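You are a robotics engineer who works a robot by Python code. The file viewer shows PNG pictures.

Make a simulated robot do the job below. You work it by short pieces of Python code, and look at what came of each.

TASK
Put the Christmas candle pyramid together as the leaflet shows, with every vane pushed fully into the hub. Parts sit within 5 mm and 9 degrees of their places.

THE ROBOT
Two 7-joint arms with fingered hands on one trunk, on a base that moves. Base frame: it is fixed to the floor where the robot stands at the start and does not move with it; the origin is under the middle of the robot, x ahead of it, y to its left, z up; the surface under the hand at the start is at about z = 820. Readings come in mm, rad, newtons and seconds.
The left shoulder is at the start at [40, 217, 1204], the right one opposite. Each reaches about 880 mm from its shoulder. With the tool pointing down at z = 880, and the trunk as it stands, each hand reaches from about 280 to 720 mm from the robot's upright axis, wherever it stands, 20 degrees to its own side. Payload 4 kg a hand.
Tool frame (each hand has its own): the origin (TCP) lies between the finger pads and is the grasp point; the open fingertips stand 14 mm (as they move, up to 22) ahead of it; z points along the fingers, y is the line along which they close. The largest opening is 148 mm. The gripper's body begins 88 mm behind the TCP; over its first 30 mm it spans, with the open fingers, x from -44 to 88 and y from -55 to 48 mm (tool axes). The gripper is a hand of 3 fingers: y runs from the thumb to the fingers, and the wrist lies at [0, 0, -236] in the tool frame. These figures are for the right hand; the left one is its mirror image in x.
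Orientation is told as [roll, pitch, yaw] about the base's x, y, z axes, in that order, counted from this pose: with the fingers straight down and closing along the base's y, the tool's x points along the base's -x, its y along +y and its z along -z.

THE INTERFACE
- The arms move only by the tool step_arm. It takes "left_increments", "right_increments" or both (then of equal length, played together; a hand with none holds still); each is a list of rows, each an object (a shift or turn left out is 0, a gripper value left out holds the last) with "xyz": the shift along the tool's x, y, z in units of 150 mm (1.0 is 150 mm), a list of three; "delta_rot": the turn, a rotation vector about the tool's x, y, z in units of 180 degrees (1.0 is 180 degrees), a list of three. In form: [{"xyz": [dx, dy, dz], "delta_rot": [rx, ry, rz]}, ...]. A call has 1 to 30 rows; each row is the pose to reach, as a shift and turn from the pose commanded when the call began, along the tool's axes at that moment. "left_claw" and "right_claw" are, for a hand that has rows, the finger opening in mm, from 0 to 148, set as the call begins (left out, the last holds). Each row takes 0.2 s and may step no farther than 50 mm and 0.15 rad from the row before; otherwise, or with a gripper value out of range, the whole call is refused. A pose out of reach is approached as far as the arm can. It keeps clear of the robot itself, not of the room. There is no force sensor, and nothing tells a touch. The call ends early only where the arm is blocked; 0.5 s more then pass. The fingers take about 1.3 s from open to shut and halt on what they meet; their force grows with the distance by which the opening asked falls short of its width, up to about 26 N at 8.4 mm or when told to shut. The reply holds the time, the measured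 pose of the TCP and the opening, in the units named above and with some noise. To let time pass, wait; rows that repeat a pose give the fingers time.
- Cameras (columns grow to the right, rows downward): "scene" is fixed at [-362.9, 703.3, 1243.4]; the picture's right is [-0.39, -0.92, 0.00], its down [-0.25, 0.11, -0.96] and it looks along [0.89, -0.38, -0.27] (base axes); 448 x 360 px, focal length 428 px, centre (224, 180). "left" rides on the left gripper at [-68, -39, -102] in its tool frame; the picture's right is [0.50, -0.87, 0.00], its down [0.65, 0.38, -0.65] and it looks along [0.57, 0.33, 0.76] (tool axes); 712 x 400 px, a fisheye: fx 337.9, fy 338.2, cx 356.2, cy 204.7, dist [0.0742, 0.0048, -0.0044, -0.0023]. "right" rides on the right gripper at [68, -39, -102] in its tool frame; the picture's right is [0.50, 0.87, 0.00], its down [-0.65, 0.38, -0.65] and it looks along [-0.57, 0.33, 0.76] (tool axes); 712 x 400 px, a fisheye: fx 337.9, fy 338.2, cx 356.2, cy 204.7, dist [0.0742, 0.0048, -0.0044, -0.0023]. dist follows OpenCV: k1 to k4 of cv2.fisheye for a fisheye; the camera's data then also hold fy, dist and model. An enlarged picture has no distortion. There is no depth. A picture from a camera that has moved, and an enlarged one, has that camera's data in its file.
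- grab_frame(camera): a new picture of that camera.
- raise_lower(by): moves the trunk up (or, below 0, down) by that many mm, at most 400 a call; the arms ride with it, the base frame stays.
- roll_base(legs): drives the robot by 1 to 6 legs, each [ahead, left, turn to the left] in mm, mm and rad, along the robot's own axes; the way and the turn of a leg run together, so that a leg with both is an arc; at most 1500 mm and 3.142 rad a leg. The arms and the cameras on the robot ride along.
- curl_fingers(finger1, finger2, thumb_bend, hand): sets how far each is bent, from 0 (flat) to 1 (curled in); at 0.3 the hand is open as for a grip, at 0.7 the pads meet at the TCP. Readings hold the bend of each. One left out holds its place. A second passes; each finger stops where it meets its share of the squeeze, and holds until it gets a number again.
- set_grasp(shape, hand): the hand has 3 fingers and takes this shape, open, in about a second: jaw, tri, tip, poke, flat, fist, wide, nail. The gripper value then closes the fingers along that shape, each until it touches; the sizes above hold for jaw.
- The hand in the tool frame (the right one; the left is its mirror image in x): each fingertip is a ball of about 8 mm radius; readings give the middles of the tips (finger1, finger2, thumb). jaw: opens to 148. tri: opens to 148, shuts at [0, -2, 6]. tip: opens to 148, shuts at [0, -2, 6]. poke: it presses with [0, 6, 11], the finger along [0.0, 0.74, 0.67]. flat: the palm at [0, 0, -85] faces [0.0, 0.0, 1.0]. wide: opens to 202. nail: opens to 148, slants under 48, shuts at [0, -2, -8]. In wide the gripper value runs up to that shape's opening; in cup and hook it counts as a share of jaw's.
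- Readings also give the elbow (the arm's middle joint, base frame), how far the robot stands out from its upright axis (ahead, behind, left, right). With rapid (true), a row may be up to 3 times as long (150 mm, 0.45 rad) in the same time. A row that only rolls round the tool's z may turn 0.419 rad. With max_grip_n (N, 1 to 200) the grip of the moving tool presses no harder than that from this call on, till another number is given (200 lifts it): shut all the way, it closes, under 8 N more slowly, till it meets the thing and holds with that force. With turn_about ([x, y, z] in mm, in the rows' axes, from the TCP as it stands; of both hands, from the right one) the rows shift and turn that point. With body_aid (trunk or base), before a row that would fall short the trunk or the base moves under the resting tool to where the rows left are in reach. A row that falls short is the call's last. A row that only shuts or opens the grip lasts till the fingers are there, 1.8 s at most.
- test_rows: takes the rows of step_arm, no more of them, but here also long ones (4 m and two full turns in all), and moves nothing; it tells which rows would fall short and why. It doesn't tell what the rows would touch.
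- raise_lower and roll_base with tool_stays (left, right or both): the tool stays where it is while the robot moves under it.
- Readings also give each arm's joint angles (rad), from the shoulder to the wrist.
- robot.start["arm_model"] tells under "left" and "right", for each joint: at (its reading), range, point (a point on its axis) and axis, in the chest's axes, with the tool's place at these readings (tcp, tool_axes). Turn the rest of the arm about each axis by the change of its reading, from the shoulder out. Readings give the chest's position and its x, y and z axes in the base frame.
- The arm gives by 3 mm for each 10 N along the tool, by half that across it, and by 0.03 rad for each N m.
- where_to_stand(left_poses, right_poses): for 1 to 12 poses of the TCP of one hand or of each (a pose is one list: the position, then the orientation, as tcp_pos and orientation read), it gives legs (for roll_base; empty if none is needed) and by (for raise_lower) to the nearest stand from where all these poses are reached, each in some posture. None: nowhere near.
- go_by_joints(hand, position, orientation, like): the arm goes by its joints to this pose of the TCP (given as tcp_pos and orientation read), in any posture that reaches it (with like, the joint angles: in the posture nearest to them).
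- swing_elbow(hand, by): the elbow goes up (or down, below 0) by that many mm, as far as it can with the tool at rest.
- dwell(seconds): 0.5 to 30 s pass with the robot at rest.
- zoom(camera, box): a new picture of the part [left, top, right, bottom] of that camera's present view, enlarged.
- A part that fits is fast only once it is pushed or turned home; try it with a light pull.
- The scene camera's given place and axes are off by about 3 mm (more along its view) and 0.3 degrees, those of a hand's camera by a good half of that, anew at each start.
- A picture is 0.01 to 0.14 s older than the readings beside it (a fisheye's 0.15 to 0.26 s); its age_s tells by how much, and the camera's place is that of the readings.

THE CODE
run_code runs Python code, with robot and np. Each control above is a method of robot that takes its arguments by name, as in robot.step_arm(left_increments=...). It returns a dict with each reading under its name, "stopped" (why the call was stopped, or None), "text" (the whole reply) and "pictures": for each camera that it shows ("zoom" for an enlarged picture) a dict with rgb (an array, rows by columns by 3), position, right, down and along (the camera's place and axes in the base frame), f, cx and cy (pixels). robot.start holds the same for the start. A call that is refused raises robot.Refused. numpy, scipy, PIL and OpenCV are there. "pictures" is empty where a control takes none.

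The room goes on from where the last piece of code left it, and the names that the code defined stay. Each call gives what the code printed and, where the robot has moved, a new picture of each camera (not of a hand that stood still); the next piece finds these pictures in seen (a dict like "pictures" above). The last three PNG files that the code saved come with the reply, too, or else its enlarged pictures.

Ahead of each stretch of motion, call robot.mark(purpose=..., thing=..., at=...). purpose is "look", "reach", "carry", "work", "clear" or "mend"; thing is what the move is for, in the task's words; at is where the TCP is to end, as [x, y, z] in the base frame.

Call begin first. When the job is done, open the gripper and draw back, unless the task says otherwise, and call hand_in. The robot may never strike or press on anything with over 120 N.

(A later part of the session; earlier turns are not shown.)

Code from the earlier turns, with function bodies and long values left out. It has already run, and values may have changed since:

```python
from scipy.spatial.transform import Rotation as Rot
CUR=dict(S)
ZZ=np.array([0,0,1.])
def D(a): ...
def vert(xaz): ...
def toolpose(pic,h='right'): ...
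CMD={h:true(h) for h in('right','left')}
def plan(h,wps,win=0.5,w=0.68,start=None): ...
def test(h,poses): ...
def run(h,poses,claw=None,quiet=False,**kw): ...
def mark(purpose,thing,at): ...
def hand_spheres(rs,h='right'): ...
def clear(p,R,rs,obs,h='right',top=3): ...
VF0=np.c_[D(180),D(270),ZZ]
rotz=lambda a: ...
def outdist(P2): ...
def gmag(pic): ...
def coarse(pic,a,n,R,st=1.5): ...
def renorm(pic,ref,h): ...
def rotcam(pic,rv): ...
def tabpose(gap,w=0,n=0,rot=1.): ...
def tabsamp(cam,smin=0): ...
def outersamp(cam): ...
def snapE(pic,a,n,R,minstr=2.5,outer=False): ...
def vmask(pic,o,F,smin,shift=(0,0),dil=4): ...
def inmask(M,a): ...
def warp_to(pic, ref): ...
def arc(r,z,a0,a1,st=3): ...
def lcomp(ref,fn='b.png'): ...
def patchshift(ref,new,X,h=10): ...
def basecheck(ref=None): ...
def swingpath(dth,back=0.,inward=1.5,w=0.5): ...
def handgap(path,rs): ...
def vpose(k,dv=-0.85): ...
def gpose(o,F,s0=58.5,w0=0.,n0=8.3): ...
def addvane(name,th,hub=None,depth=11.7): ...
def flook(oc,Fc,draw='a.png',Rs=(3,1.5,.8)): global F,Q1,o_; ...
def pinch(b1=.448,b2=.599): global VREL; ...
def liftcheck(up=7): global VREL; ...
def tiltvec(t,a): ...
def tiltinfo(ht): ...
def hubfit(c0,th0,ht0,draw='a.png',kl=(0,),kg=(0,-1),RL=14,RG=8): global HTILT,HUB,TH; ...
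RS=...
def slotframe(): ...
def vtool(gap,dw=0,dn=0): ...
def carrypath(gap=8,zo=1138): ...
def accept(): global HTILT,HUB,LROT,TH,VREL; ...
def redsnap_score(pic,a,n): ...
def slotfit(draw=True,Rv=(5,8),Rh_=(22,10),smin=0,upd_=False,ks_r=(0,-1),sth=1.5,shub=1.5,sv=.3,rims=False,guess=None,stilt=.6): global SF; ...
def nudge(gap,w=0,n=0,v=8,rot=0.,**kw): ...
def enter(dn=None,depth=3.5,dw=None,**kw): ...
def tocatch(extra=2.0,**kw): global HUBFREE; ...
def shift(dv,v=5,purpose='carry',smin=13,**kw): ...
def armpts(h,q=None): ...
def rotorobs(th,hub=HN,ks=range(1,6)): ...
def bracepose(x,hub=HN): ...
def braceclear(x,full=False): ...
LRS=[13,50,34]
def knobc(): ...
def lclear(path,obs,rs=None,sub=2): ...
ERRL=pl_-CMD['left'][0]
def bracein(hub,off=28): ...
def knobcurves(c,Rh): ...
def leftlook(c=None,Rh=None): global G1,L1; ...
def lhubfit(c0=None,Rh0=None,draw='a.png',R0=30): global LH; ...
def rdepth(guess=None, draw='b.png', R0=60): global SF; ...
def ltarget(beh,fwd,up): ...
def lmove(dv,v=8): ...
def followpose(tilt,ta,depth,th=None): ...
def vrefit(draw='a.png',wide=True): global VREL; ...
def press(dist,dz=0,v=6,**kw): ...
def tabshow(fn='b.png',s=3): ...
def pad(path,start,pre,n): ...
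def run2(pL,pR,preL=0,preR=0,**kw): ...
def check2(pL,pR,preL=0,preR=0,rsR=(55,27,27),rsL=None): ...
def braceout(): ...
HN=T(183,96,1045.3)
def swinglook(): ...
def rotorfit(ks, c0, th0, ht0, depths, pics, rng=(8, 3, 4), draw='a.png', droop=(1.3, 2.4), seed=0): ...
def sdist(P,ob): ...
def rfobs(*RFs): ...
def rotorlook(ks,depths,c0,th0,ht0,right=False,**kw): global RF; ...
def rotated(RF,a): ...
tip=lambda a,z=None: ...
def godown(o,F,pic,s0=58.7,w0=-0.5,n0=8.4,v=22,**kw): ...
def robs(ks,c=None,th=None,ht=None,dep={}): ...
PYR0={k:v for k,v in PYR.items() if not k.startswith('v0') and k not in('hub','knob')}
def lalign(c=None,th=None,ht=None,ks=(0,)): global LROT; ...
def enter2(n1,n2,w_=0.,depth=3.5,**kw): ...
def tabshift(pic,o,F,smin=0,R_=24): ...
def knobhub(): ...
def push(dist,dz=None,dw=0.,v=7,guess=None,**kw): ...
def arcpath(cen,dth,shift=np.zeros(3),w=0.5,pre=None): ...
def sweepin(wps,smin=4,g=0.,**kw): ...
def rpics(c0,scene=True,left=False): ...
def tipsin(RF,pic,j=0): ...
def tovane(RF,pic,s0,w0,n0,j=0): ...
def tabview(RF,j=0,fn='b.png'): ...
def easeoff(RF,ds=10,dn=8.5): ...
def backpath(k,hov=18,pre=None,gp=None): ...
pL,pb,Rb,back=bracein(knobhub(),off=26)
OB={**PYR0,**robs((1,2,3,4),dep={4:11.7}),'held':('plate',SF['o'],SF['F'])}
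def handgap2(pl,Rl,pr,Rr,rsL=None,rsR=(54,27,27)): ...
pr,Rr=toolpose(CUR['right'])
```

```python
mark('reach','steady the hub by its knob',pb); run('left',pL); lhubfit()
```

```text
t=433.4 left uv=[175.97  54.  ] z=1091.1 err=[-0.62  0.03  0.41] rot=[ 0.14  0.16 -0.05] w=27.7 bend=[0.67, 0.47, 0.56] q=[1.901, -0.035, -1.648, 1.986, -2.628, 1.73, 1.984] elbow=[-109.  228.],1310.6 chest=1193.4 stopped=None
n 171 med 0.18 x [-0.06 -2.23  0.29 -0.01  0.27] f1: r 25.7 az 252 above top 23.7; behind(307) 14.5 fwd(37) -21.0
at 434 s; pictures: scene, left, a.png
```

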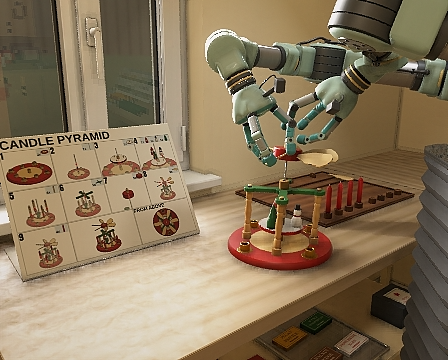

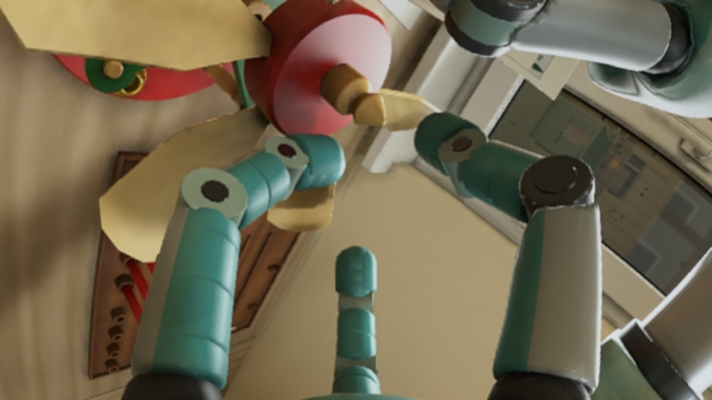

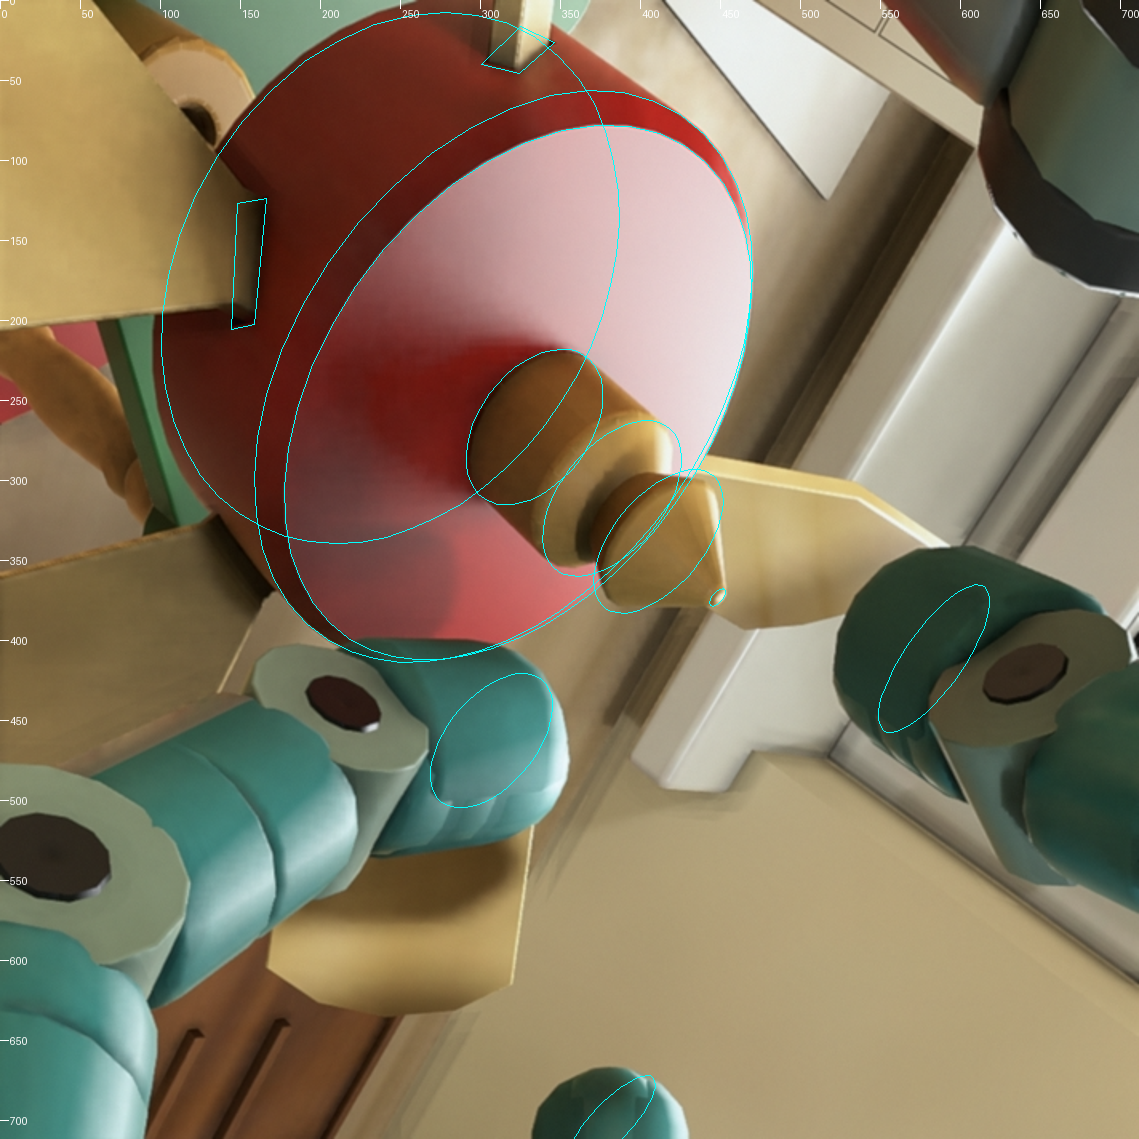

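```python
pt_=ltarget(18.0,-1.5,13.6); p,R=CMD['left']; path=plan('left',[(pt_+D(307)*2.5-D(37)*7+ZZ*1,R,30),(pt_,R,15)],win=0.3)
print(lclear(path,OB)); mark('reach','steady the hub by its knob',pt_); run('left',path); lhubfit(LH['c'],LH['Rh'],R0=16)
```

```text
[(-0.0, 'knob', 'f1t', 6), (4.2, 'hub', 'f1t', 6), (16.8, 'V3', 'f1t', 6), (17.7, 'V2', 'f1d', 6), (24.1, 'V1', 'f1d', 6), (25.3, 'shaft', 'f1t', 6), (25.9, 'V4', 'f1t', 6)]
t=435.2 left uv=[193.33  63.48] z=1083.5 err=[-0.83 -0.79 -0.19] rot=[0.11 0.12 0.  ] w=27.7 bend=[0.67, 0.47, 0.56] q=[1.871, -0.035, -1.662, 1.923, -2.635, 1.689, 1.95] elbow=[-108.  228.],1296.7 chest=1193.4 stopped=None
n 167 med 0.27 x [ 2.25  1.77  0.58 -0.2  -0.11] f1: r 18.6 az 297 above top 15.4; behind(307) 18.2 fwd(37) -3.3
at 435 s; pictures: scene, left, a.png
```

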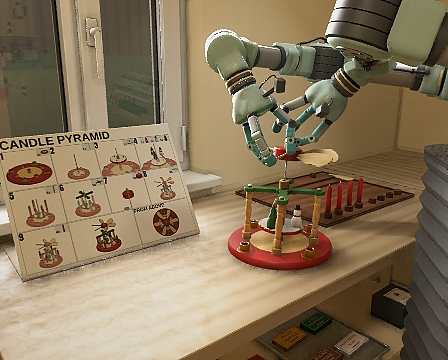

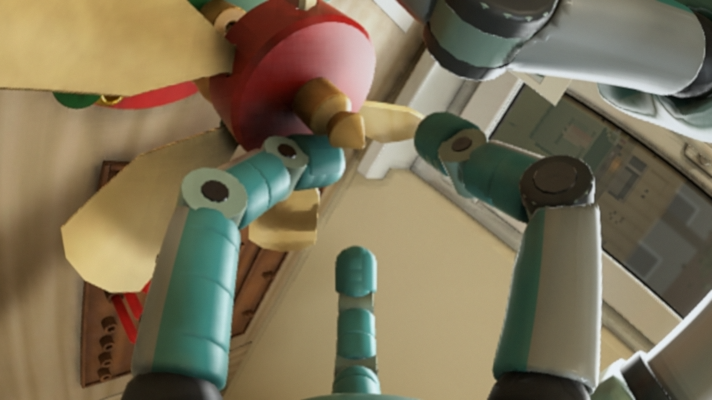

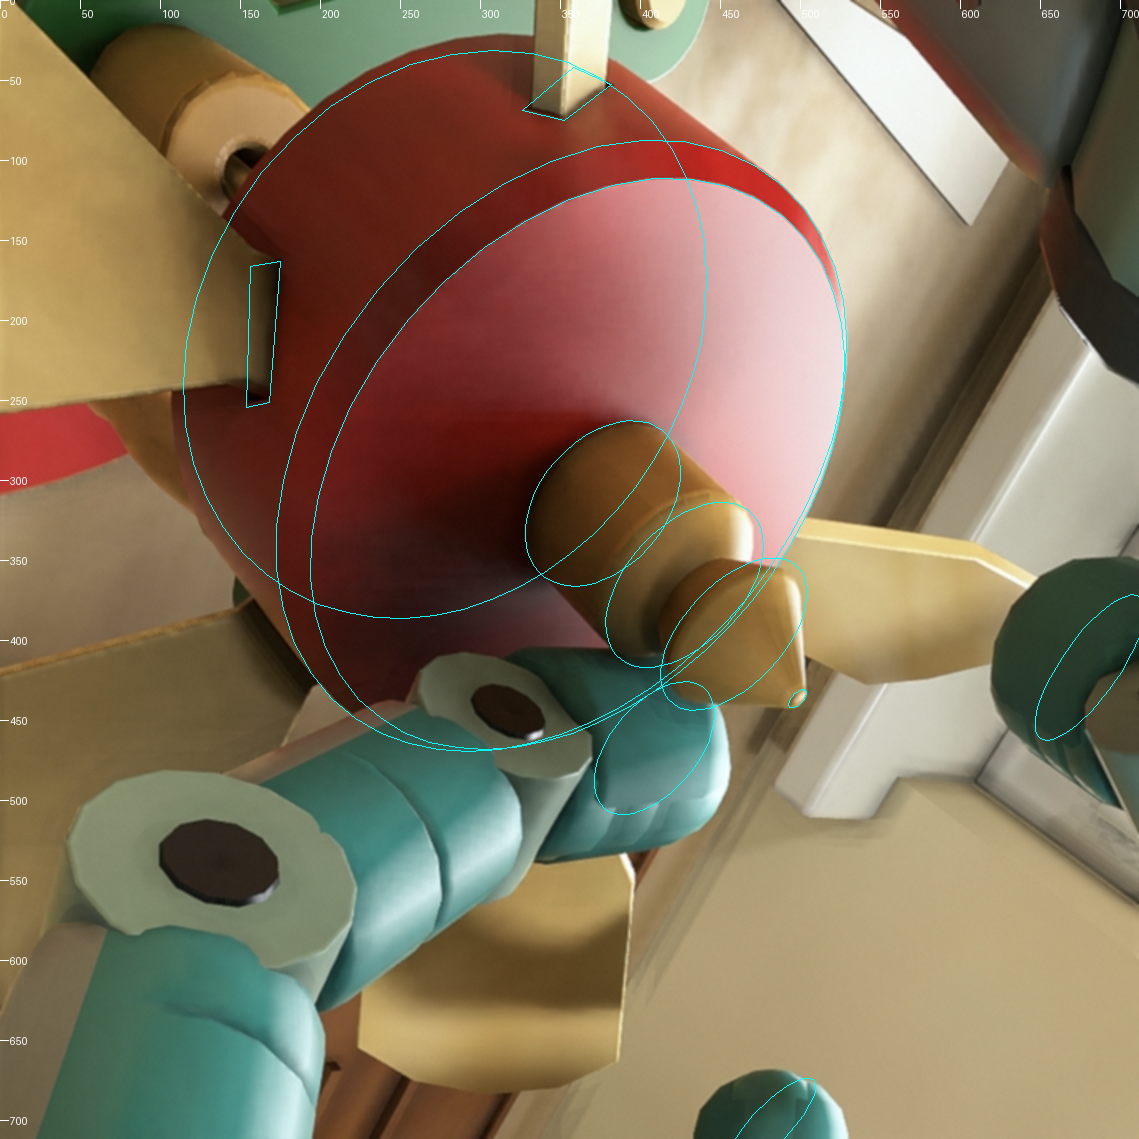

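```python
push(8,dz=-0.5,v=7)
```

```text
t=437.6 right uv=[140.01 152.34] z=1058.6 err=[ 0.01 -2.17  2.39] rot=[ 0.17  0.27 -0.08] w=56.9 bend=[0.45, 0.6, 0.6] q=[1.696, 0.244, -1.58, 1.031, -1.838, 2.339, 2.84] elbow=[218. -79.],1239.8 chest=1193.4 stopped=None
vane moved [ 1.18 -1.31 -0.54 -0.93 -0.05  1.67] n 90 med 0.33
tool in vane [58.44  0.63  8.01] tips [array([113.4,  -1. ,   1.6]), array([ 45.6, -21.8,   1.9]), array([46. , 24.3,  2.1])] gaps [-0.5, -2.7, -0.6] r [55.  25.9 26.7]
vane az 123.9 pitch 6.3 slant 30.3 z at mouth 1047.3
depth 10.76 x [-0.03  0.17  0.28  0.2   0.25 -0.19  0.5   0.02 -0.   -0.12  0.32 -0.99] n [35, 51, 79] hub [180.1  84.7] 1044.4
tilt (6.94, 262.0) th 123.2 [-12.3, 6.9, 6.4]
n 167 med 0.28 x [ 1.46 -0.55  0.48 -0.34 -0.93] f1: r 18.0 az 295 above top 14.6; behind(307) 17.5 fwd(37) -3.9
at 438 s; pictures: scene, right, b.png, a.png
```

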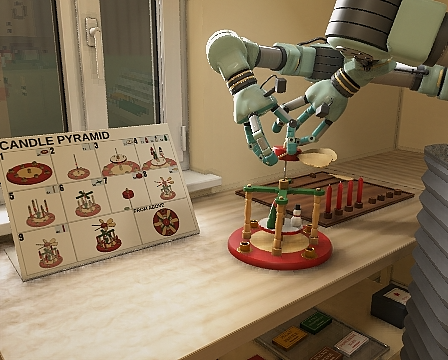

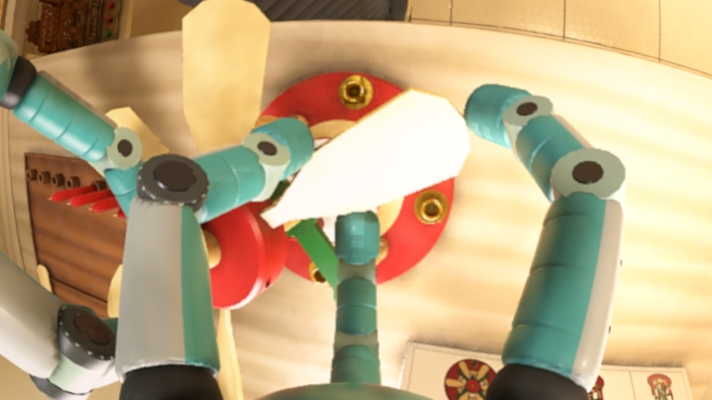

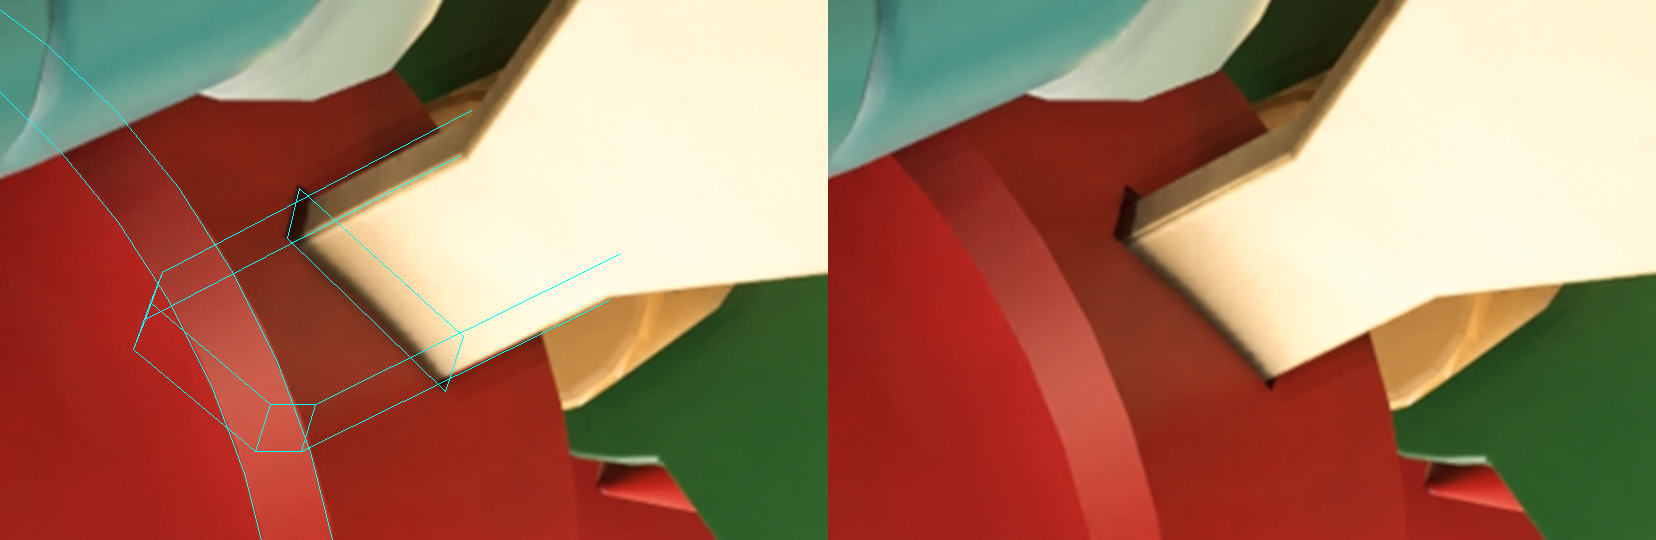

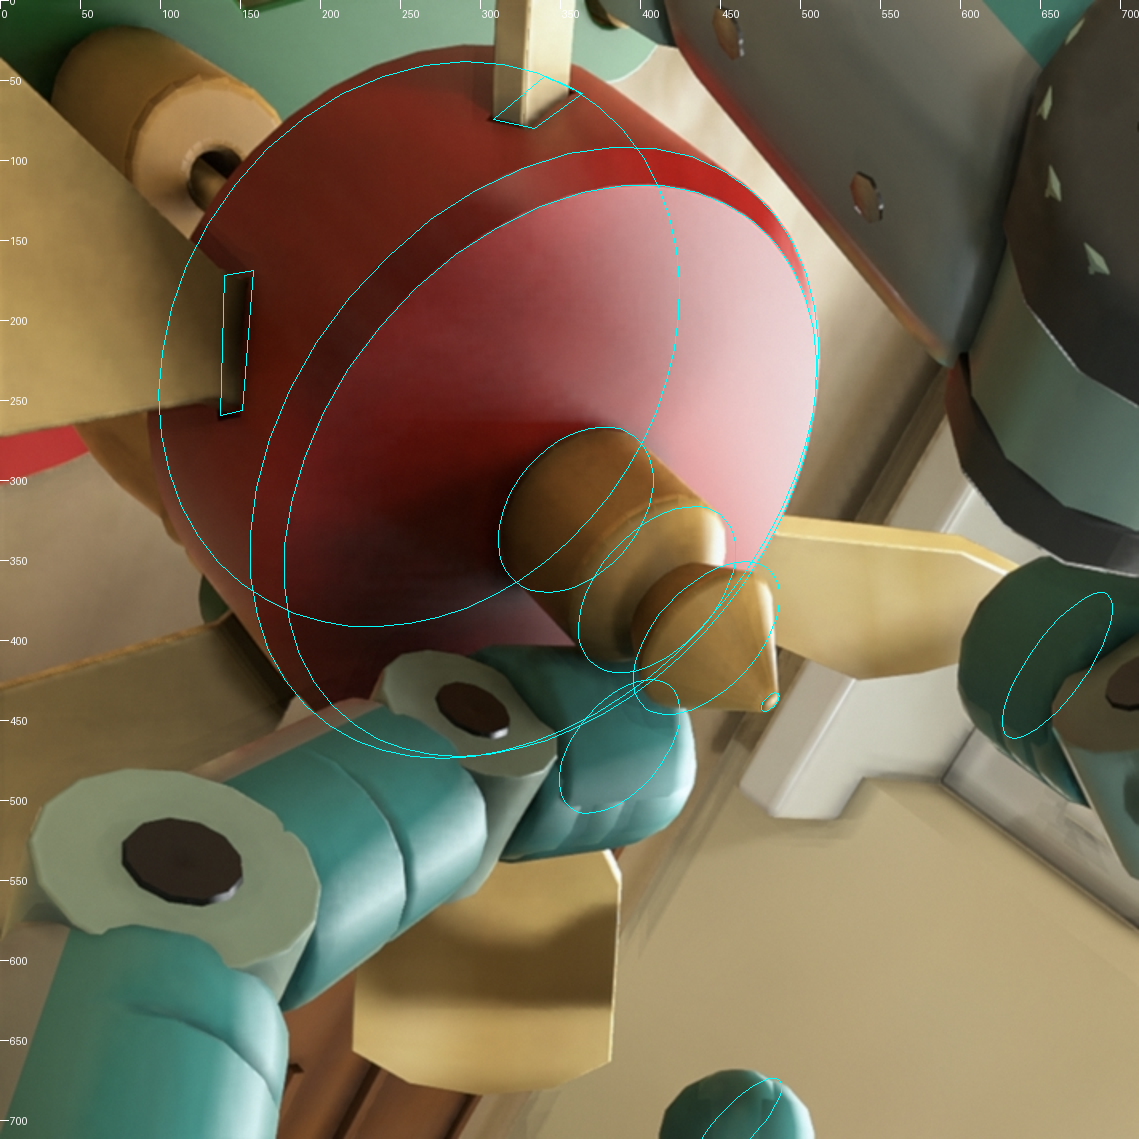

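```python
push(7,dz=-0.4,v=6)
```

```text
t=439.3 right uv=[142.67 147.13] z=1058.0 err=[-1.26 -1.85  2.86] rot=[ 0.22  0.26 -0.03] w=56.9 bend=[0.45, 0.6, 0.6] q=[1.693, 0.262, -1.576, 1.054, -1.836, 2.335, 2.847] elbow=[222. -87.],1235.4 chest=1193.4 stopped=None
vane moved [ 0.02 -0.09  0.01 -0.22 -0.37  0.46] n 89 med 0.37
tool in vane [58.48  0.38  7.75] tips [array([113.4,  -1.7,   1. ]), array([ 45.4, -22. ,   1.6]), array([46.2, 24.2,  2. ])] gaps [-0.4, -2.5, -0.8] r [55.  25.9 26.7]
vane az 124.1 pitch 6.9 slant 30.0 z at mouth 1046.9
depth 14.26 x [ 0.02 -0.06  0.    0.27  0.2  -0.14 -1.4   0.05 -0.    0.16 -0.02 -0.73] n [12, 52, 61] hub [181.1  83.3] 1043.4
tilt (7.78, 267.0) th 123.4 [-12.3, 6.9, 6.4]
n 155 med 0.25 x [ 0.28 -0.52 -0.11 -0.18 -0.58] f1: r 17.6 az 295 above top 14.5; behind(307) 17.2 fwd(37) -3.6
at 439 s; pictures: scene, right, b.png, a.png
```

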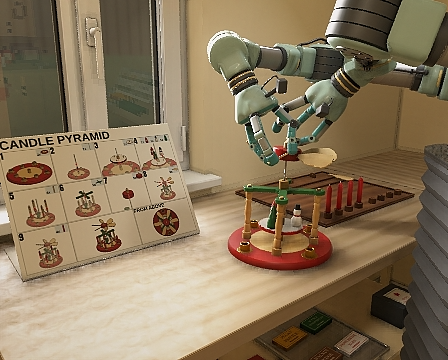

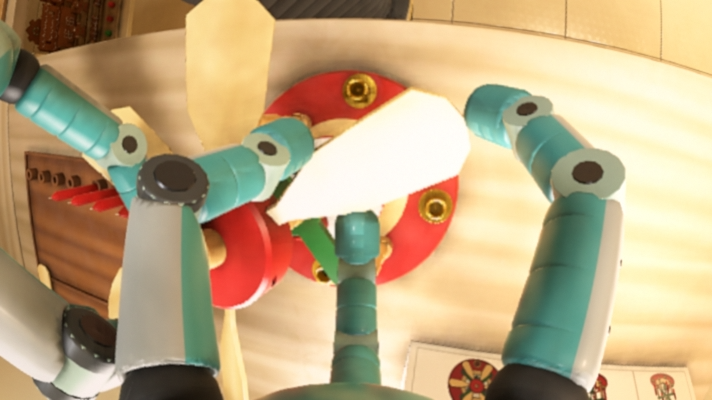

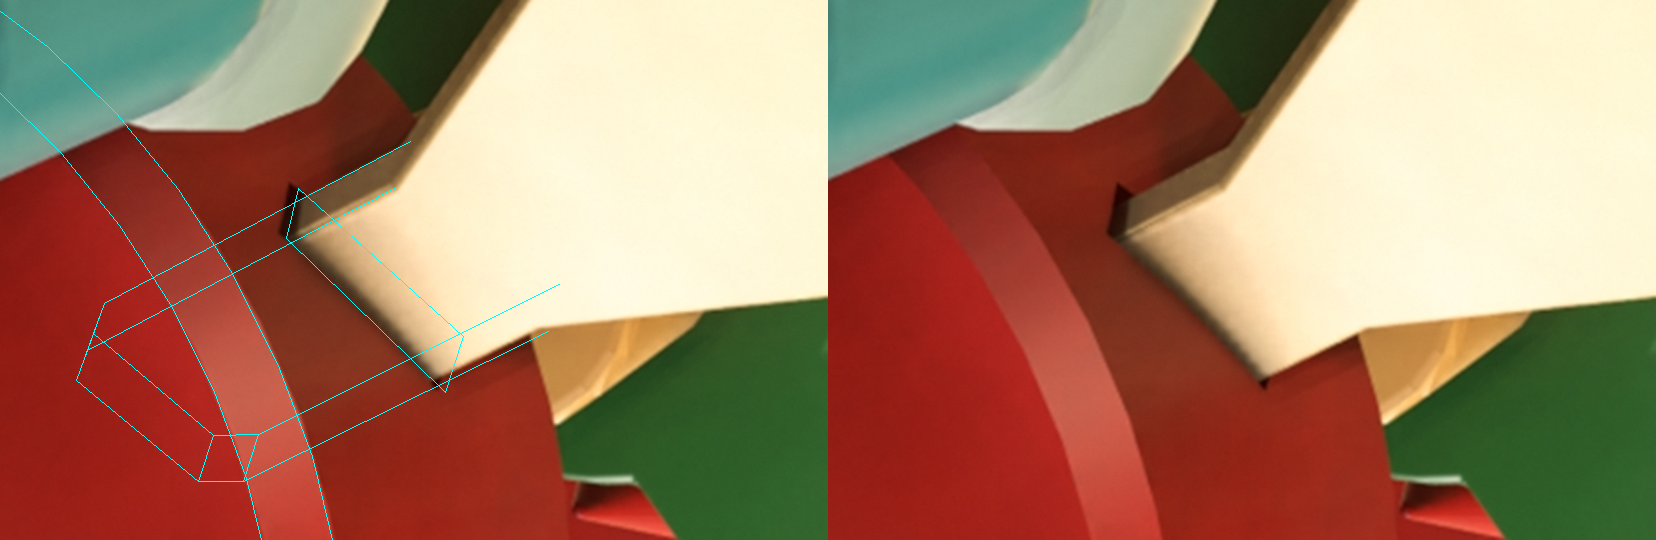

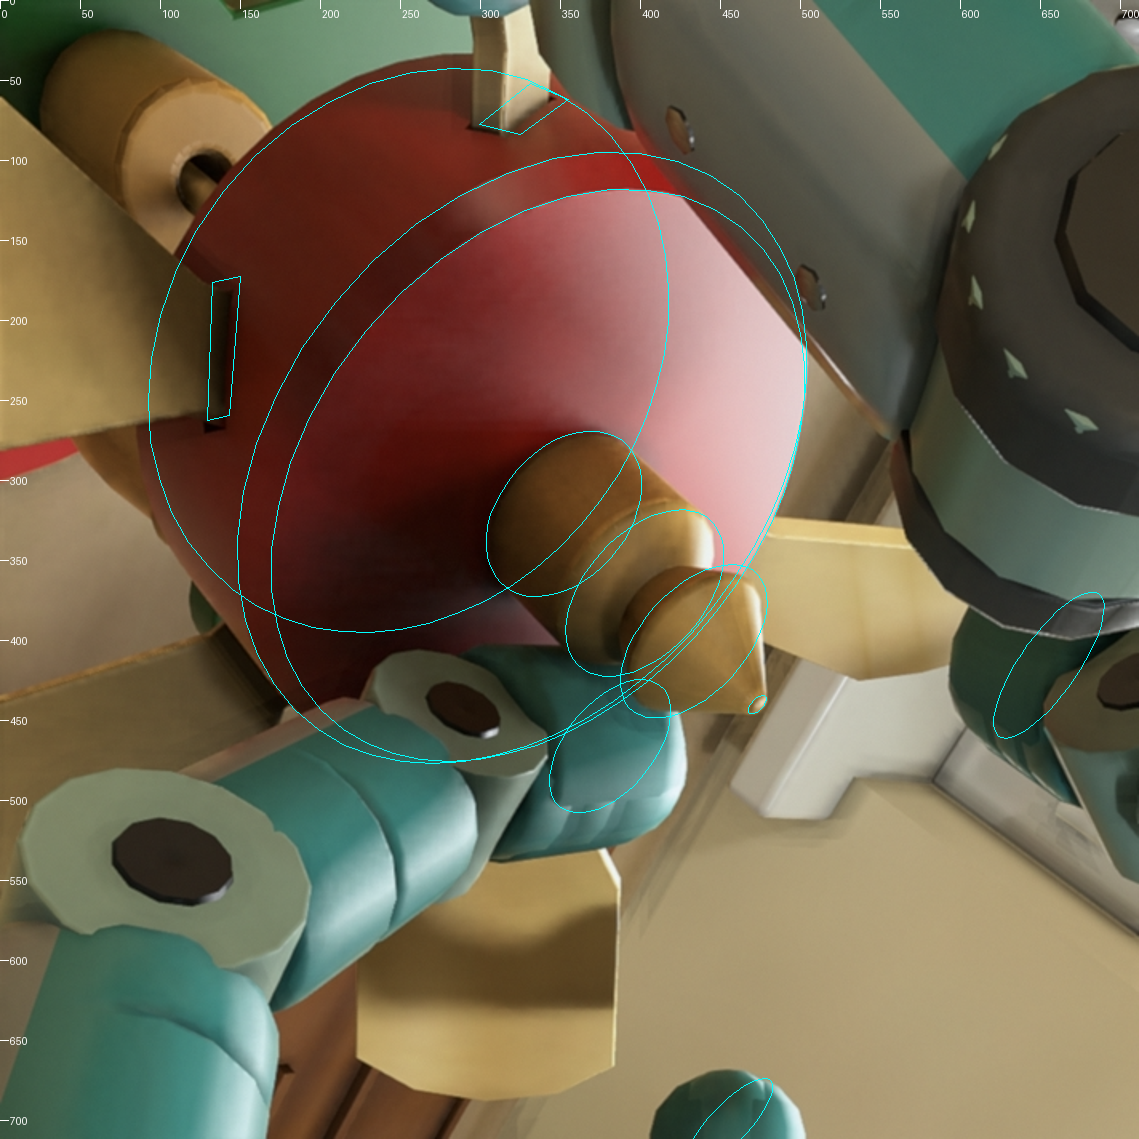

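```python
push(4.2,dz=-0.3,v=5,guess=17.5)
```

```text
t=440.5 right uv=[144.63 145.01] z=1055.3 err=[-1.93 -0.61  0.92] rot=[ 0.15  0.38 -0.  ] w=56.9 bend=[0.45, 0.6, 0.6] q=[1.691, 0.272, -1.576, 1.065, -1.836, 2.332, 2.848] elbow=[223. -87.],1237.3 chest=1193.4 stopped=None
vane moved [ 0.29  0.26  0.45  0.24  0.55 -0.27] n 89 med 0.33
tool in vane [58.12  0.33  7.67] tips [array([113.1,  -1.5,   1.4]), array([ 45.2, -22.1,   1.5]), array([45.8, 24. ,  1.7])] gaps [-0.8, -2.3, -0.7] r [55.  25.9 26.7]
vane az 124.2 pitch 6.3 slant 30.4 z at mouth 1043.7
depth 17.93 x [ 0.02  0.07  0.12  0.14  0.37 -0.24  0.43 -0.1   0.02  0.63  1.84 -0.75] n [14, 51, 84] hub [182.5  84.6] 1042.2
tilt (5.54, 259.0) th 124.5 [-12.3, 6.9, 6.4]
n 137 med 0.3 x [ 0.55 -0.25  0.06 -1.25 -0.16] f1: r 17.3 az 293 above top 14.1; behind(307) 16.8 fwd(37) -4.1
at 441 s; pictures: scene, b.png, a.png
```

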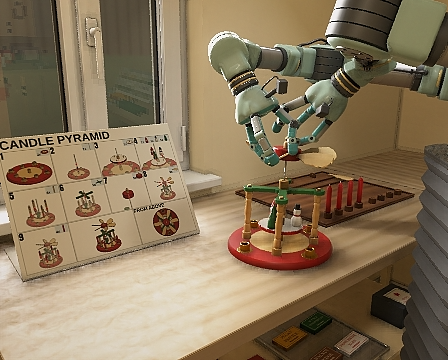

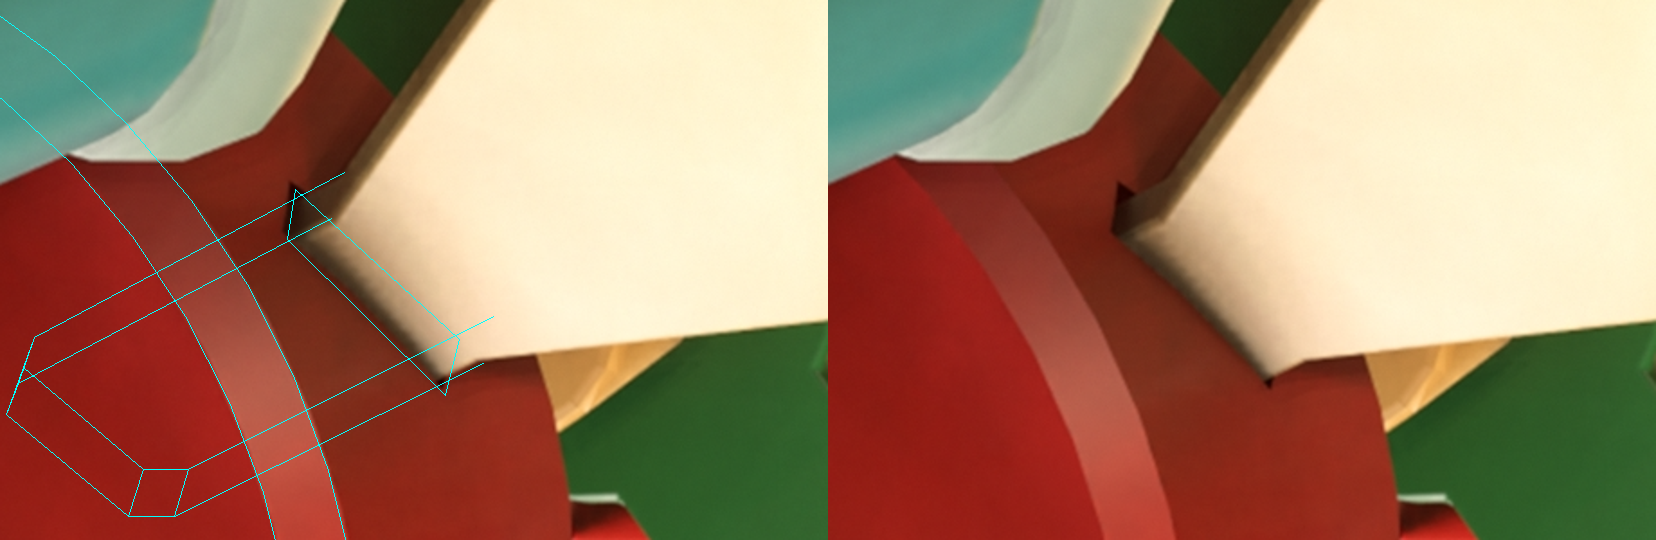

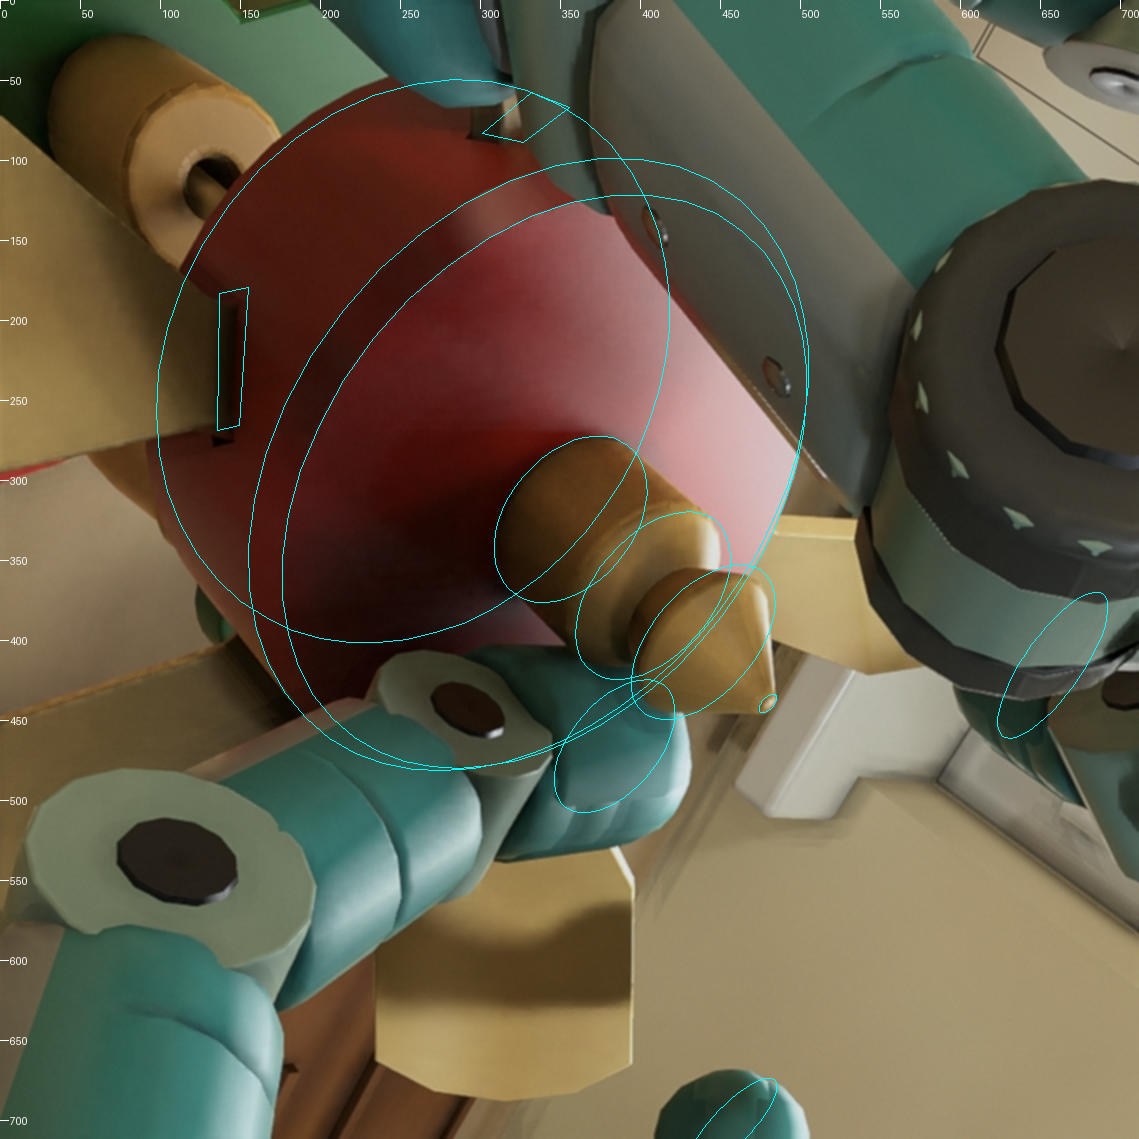

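```python
def sixth(s0,w0,rs,yaw=0.,roll=0.,n0=8.,droop=(1.5,2.5),top=3):
    out=[]
    Rh=np.c_[D(127),D(217),ZZ]; c=HN; ob={}
    Fs=Rh@rotz(-60)@RS; Fd=Fs@Rot.from_rotvec(np.radians([0,droop[0],-droop[1]])).as_matrix(); ob['V1cw']=('plate',c+Fs[:,0]*26-Fd[:,0]*5.85,Fd)
    Fs=Rh@rotz(60)@RS; ob['V5ccw']=('plate',c+Fs[:,0]*14,Fs); ob['hub']=('cyl',c[:2],32,c[2]-13,c[2]+11); ob['knob']=('cyl',c[:2],9,c[2]+11,c[2]+41)
    for dep in (-7,0,6,12,18):
        Fs=Rh@RS; o=c+Fs[:,0]*(32-dep); Rt=Fs@Rot.from_rotvec(np.radians([roll,0,yaw])).as_matrix()@(VF0.T@vert(210)); p=o+Fs@[s0,w0,n0]
        out.append((dep,clear(p,Rt,rs,ob,'right',top=top)))
    return out
for l in sixth(58.5,.5,[55,27,27]): print(l)
print()
for l in sixth(66.6,0,[48,31.6,31.6]): print(l)
print()
for l in sixth(70,0,[44.3,31.8,31.8]): print(l)
```

```text
(-7, [(8.1, 'V1cw', 'f2m'), (43.2, 'hub', 'thd'), (45.6, 'V5ccw', 'tht')])
(0, [(3.2, 'V1cw', 'f2m'), (36.7, 'hub', 'thd'), (40.9, 'V5ccw', 'tht')])
(6, [(-0.8, 'V1cw', 'f2m'), (31.2, 'hub', 'thd'), (37.0, 'V5ccw', 'tht')])
(12, [(-3.7, 'V1cw', 'f2m'), (25.9, 'hub', 'thd'), (33.2, 'V5ccw', 'tht')])
(18, [(-6.1, 'V1cw', 'f2m'), (20.8, 'hub', 'thd'), (29.4, 'V5ccw', 'tht')])

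(-7, [(12.4, 'V1cw', 'f2m'), (49.4, 'V5ccw', 'tht'), (49.9, 'hub', 'thd')])
(0, [(7.1, 'V1cw', 'f2m'), (43.4, 'hub', 'thd'), (44.3, 'V5ccw', 'tht')])
(6, [(2.8, 'V1cw', 'f2m'), (37.9, 'hub', 'thd'), (40.2, 'V5ccw', 'tht')])
(12, [(-1.3, 'V1cw', 'f2m'), (32.6, 'hub', 'thd'), (36.4, 'V5ccw', 'tht')])
(18, [(-4.3, 'V1cw', 'f2m'), (27.4, 'hub', 'thd'), (32.7, 'V5ccw', 'tht')])

(-7, [(15.0, 'V1cw', 'f2m'), (51.9, 'V5ccw', 'tht'), (53.1, 'hub', 'thd')])
(0, [(9.6, 'V1cw', 'f2m'), (46.5, 'hub', 'thd'), (46.6, 'V5ccw', 'tht')])
(6, [(5.1, 'V1cw', 'f2m'), (41.0, 'hub', 'thd'), (42.4, 'V5ccw', 'tht')])
(12, [(1.0, 'V1cw', 'f2m'), (35.6, 'hub', 'thd'), (38.5, 'V5ccw', 'tht')])
(18, [(-2.9, 'V1cw', 'f2m'), (30.3, 'hub', 'thd'), (34.7, 'V5ccw', 'tht')])
at 441 s; pictures: none, as the robot has not moved
```

```python
from scipy.optimize import brentq
def contacts(s0,w0,yaw,gap=-0.8):
    rs=[];pts=[];angs=[]
    for a in (0,-120,120):
        e=np.array([np.cos(np.radians(a+yaw)),np.sin(np.radians(a+yaw))]); f=lambda r: outdist(np.array([s0,w0])+e*r)-8-gap
        rr=np.arange(80,10,-.25); r=next(x for x in rr if f(x)<0); rs.append(r); b=np.array([s0,w0])+e*r
        g=np.array([outdist(b+[.1,0])-outdist(b-[.1,0]),outdist(b+[0,.1])-outdist(b-[0,.1])]); g/=np.linalg.norm(g); pts.append((b-g*7.2).round(0)); angs.append(round(np.degrees(np.arctan2(g[1],g[0]))))
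    return rs,pts,angs
CAMR=np.array([68,-39,-102.])
def sight(s0,w0,yaw,rs,pt,n0=8):
    Rt=Rot.from_rotvec(np.radians([0,0,yaw])).as_matrix()@(VF0.T@vert(210)); p=np.array([s0,w0,n0]); Sx,lab=hand_spheres(rs); k=np.array([l[:2] in('f1','f2','th') for l in lab]); P=Sx[k,:3]@Rt.T+p
    c=p+Rt@CAMR; d=np.array(pt)-c; t=np.clip((P-c)@d/(d@d),0,1); dist=np.linalg.norm(P-c-np.outer(t,d),axis=1)-Sx[k,3]; return round(float((dist/np.maximum(t,.05)).min()),1)
for s0,w0,yaw in ((58.5,.5,0),(66.6,0,0),(70,0,0),(74,0,0),(62,-1.5,5),(66,-2,5),(62,-3,10),(66,-3,10),(70,-3,10),(62,-4.5,15),(66,-4.3,15),(60,-7,20),(66,3,0),(66,-5,0),(70,5,-5),(66,-8,10),(72,-8,10),(72,-6,0)):
    rs,pts,angs=contacts(s0,w0,yaw); cl=[l[1][0][0] for l in sixth(s0,w0,rs,yaw,top=1)]
    print((s0,w0,yaw),'r',np.round(rs,1),'contacts',[tuple(p.astype(int).tolist()) for p in pts],angs,'clear',cl,'sight',[sight(s0,w0,yaw,rs,q) for q in ([0,4,1],[0,-4,1],[-3,5,0],[10,5,1])])
```

```text
(58.5, 0.5, 0) r [54.5 27.5 26.5] contacts [(106, 0), (48, -17), (48, 17)] [4, -113, 113] clear [7.9, 3.0, -1.0, -3.8, -6.3] sight [0.5, 7.7, -1.3, 1.8]
(66.6, 0, 0) r [46.5 29.  29. ] contacts [(106, 0), (53, -18), (53, 18)] [0, -94, 94] clear [13.3, 7.9, 3.7, -0.5, -3.8] sight [-2.2, 4.7, -4.6, 1.3]
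(70, 0, 0) r [43.  29.2 29.2] contacts [(106, 0), (56, -18), (56, 18)] [0, -94, 94] clear [15.9, 10.4, 6.0, 1.8, -2.2] sight [-3.7, 3.1, -6.1, 0.8]
(74, 0, 0) r [39.  29.8 29.8] contacts [(106, 0), (60, -19), (60, 19)] [0, -94, 94] clear [18.9, 13.3, 8.7, 4.4, 0.2] sight [-5.1, 0.7, -7.3, -1.1]
(62, -1.5, 5) r [50.8 26.  30.2] contacts [(106, 1), (52, -18), (48, 17)] [14, -94, 113] clear [11.4, 6.0, 1.6, -2.5, -5.8] sight [-4.0, 2.1, -6.4, -1.8]
(66, -2, 5) r [47.  25.8 32.5] contacts [(106, 0), (56, -18), (50, 18)] [14, -94, 112] clear [14.4, 8.8, 4.2, -0.0, -4.1] sight [-5.3, 0.7, -8.0, -2.0]
(62, -3, 10) r [50.5 23.8 32.5] contacts [(105, 4), (54, -18), (44, 15)] [14, -94, 113] clear [13.4, 7.7, 3.0, -1.3, -5.4] sight [-8.6, -1.6, -10.3, -5.4]
(66, -3, 10) r [46.8 24.  34. ] contacts [(105, 3), (58, -18), (47, 16)] [14, -94, 113] clear [16.6, 10.9, 6.1, 1.5, -2.8] sight [-8.9, -3.4, -11.6, -5.5]
(70, -3, 10) r [42.8 24.2 35.8] contacts [(105, 3), (62, -19), (50, 18)] [14, -94, 113] clear [19.8, 14.1, 9.2, 4.4, -0.1] sight [-10.0, -5.1, -12.4, -6.4]
(62, -4.5, 15) r [50.8 21.8 35. ] contacts [(104, 7), (57, -18), (40, 14)] [14, -94, 113] clear [15.6, 9.9, 5.0, 0.3, -4.1] sight [-12.4, -5.9, -15.1, -7.8]
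(66, -4.3, 15) r [47.  22.2 36.5] contacts [(104, 6), (61, -19), (43, 15)] [14, -94, 113] clear [18.9, 13.1, 8.2, 3.3, -1.3] sight [-13.0, -6.1, -13.5, -8.9]
(60, -7, 20) r [53.8 18.8 38. ] contacts [(104, 10), (57, -18), (34, 11)] [14, -94, 113] clear [16.2, 10.4, 5.4, 0.5, -4.2] sight [-14.0, -8.1, -11.5, -9.2]
(66, 3, 0) r [46.5 32.2 25.8] contacts [(106, 1), (50, -18), (54, 18)] [14, -94, 94] clear [13.6, 8.4, 4.3, 0.3, -2.6] sight [-1.5, 5.5, -3.9, 1.8]
(66, -5, 0) r [46.  23.5 34.5] contacts [(105, -3), (55, -18), (50, 18)] [-14, -94, 100] clear [11.6, 6.0, 1.6, -2.6, -6.2] sight [-2.4, 4.3, -4.8, 0.9]
(70, 5, -5) r [43.2 36.5 23. ] contacts [(106, 0), (50, -18), (61, 19)] [10, -98, 94] clear [15.3, 10.3, 6.1, 2.4, -0.3] sight [1.9, 8.3, -0.5, 5.3]
(66, -8, 10) r [47.8 18.8 38.8] contacts [(106, 0), (60, -18), (44, 15)] [2, -94, 113] clear [15.4, 9.6, 4.7, -0.1, -4.6] sight [-10.1, -3.3, -11.7, -6.5]
(72, -8, 10) r [41.8 19.2 41.2] contacts [(106, 0), (66, -19), (48, 17)] [-6, -94, 113] clear [20.3, 14.5, 9.5, 4.5, -0.3] sight [-11.2, -6.2, -13.8, -7.3]
(72, -6, 0) r [39.8 22.8 36.2] contacts [(105, -4), (61, -19), (54, 18)] [-14, -94, 94] clear [16.1, 10.4, 5.7, 1.2, -3.0] sight [-5.3, 1.7, -7.7, -0.3]
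at 441 s; pictures: none, as the robot has not moved
```

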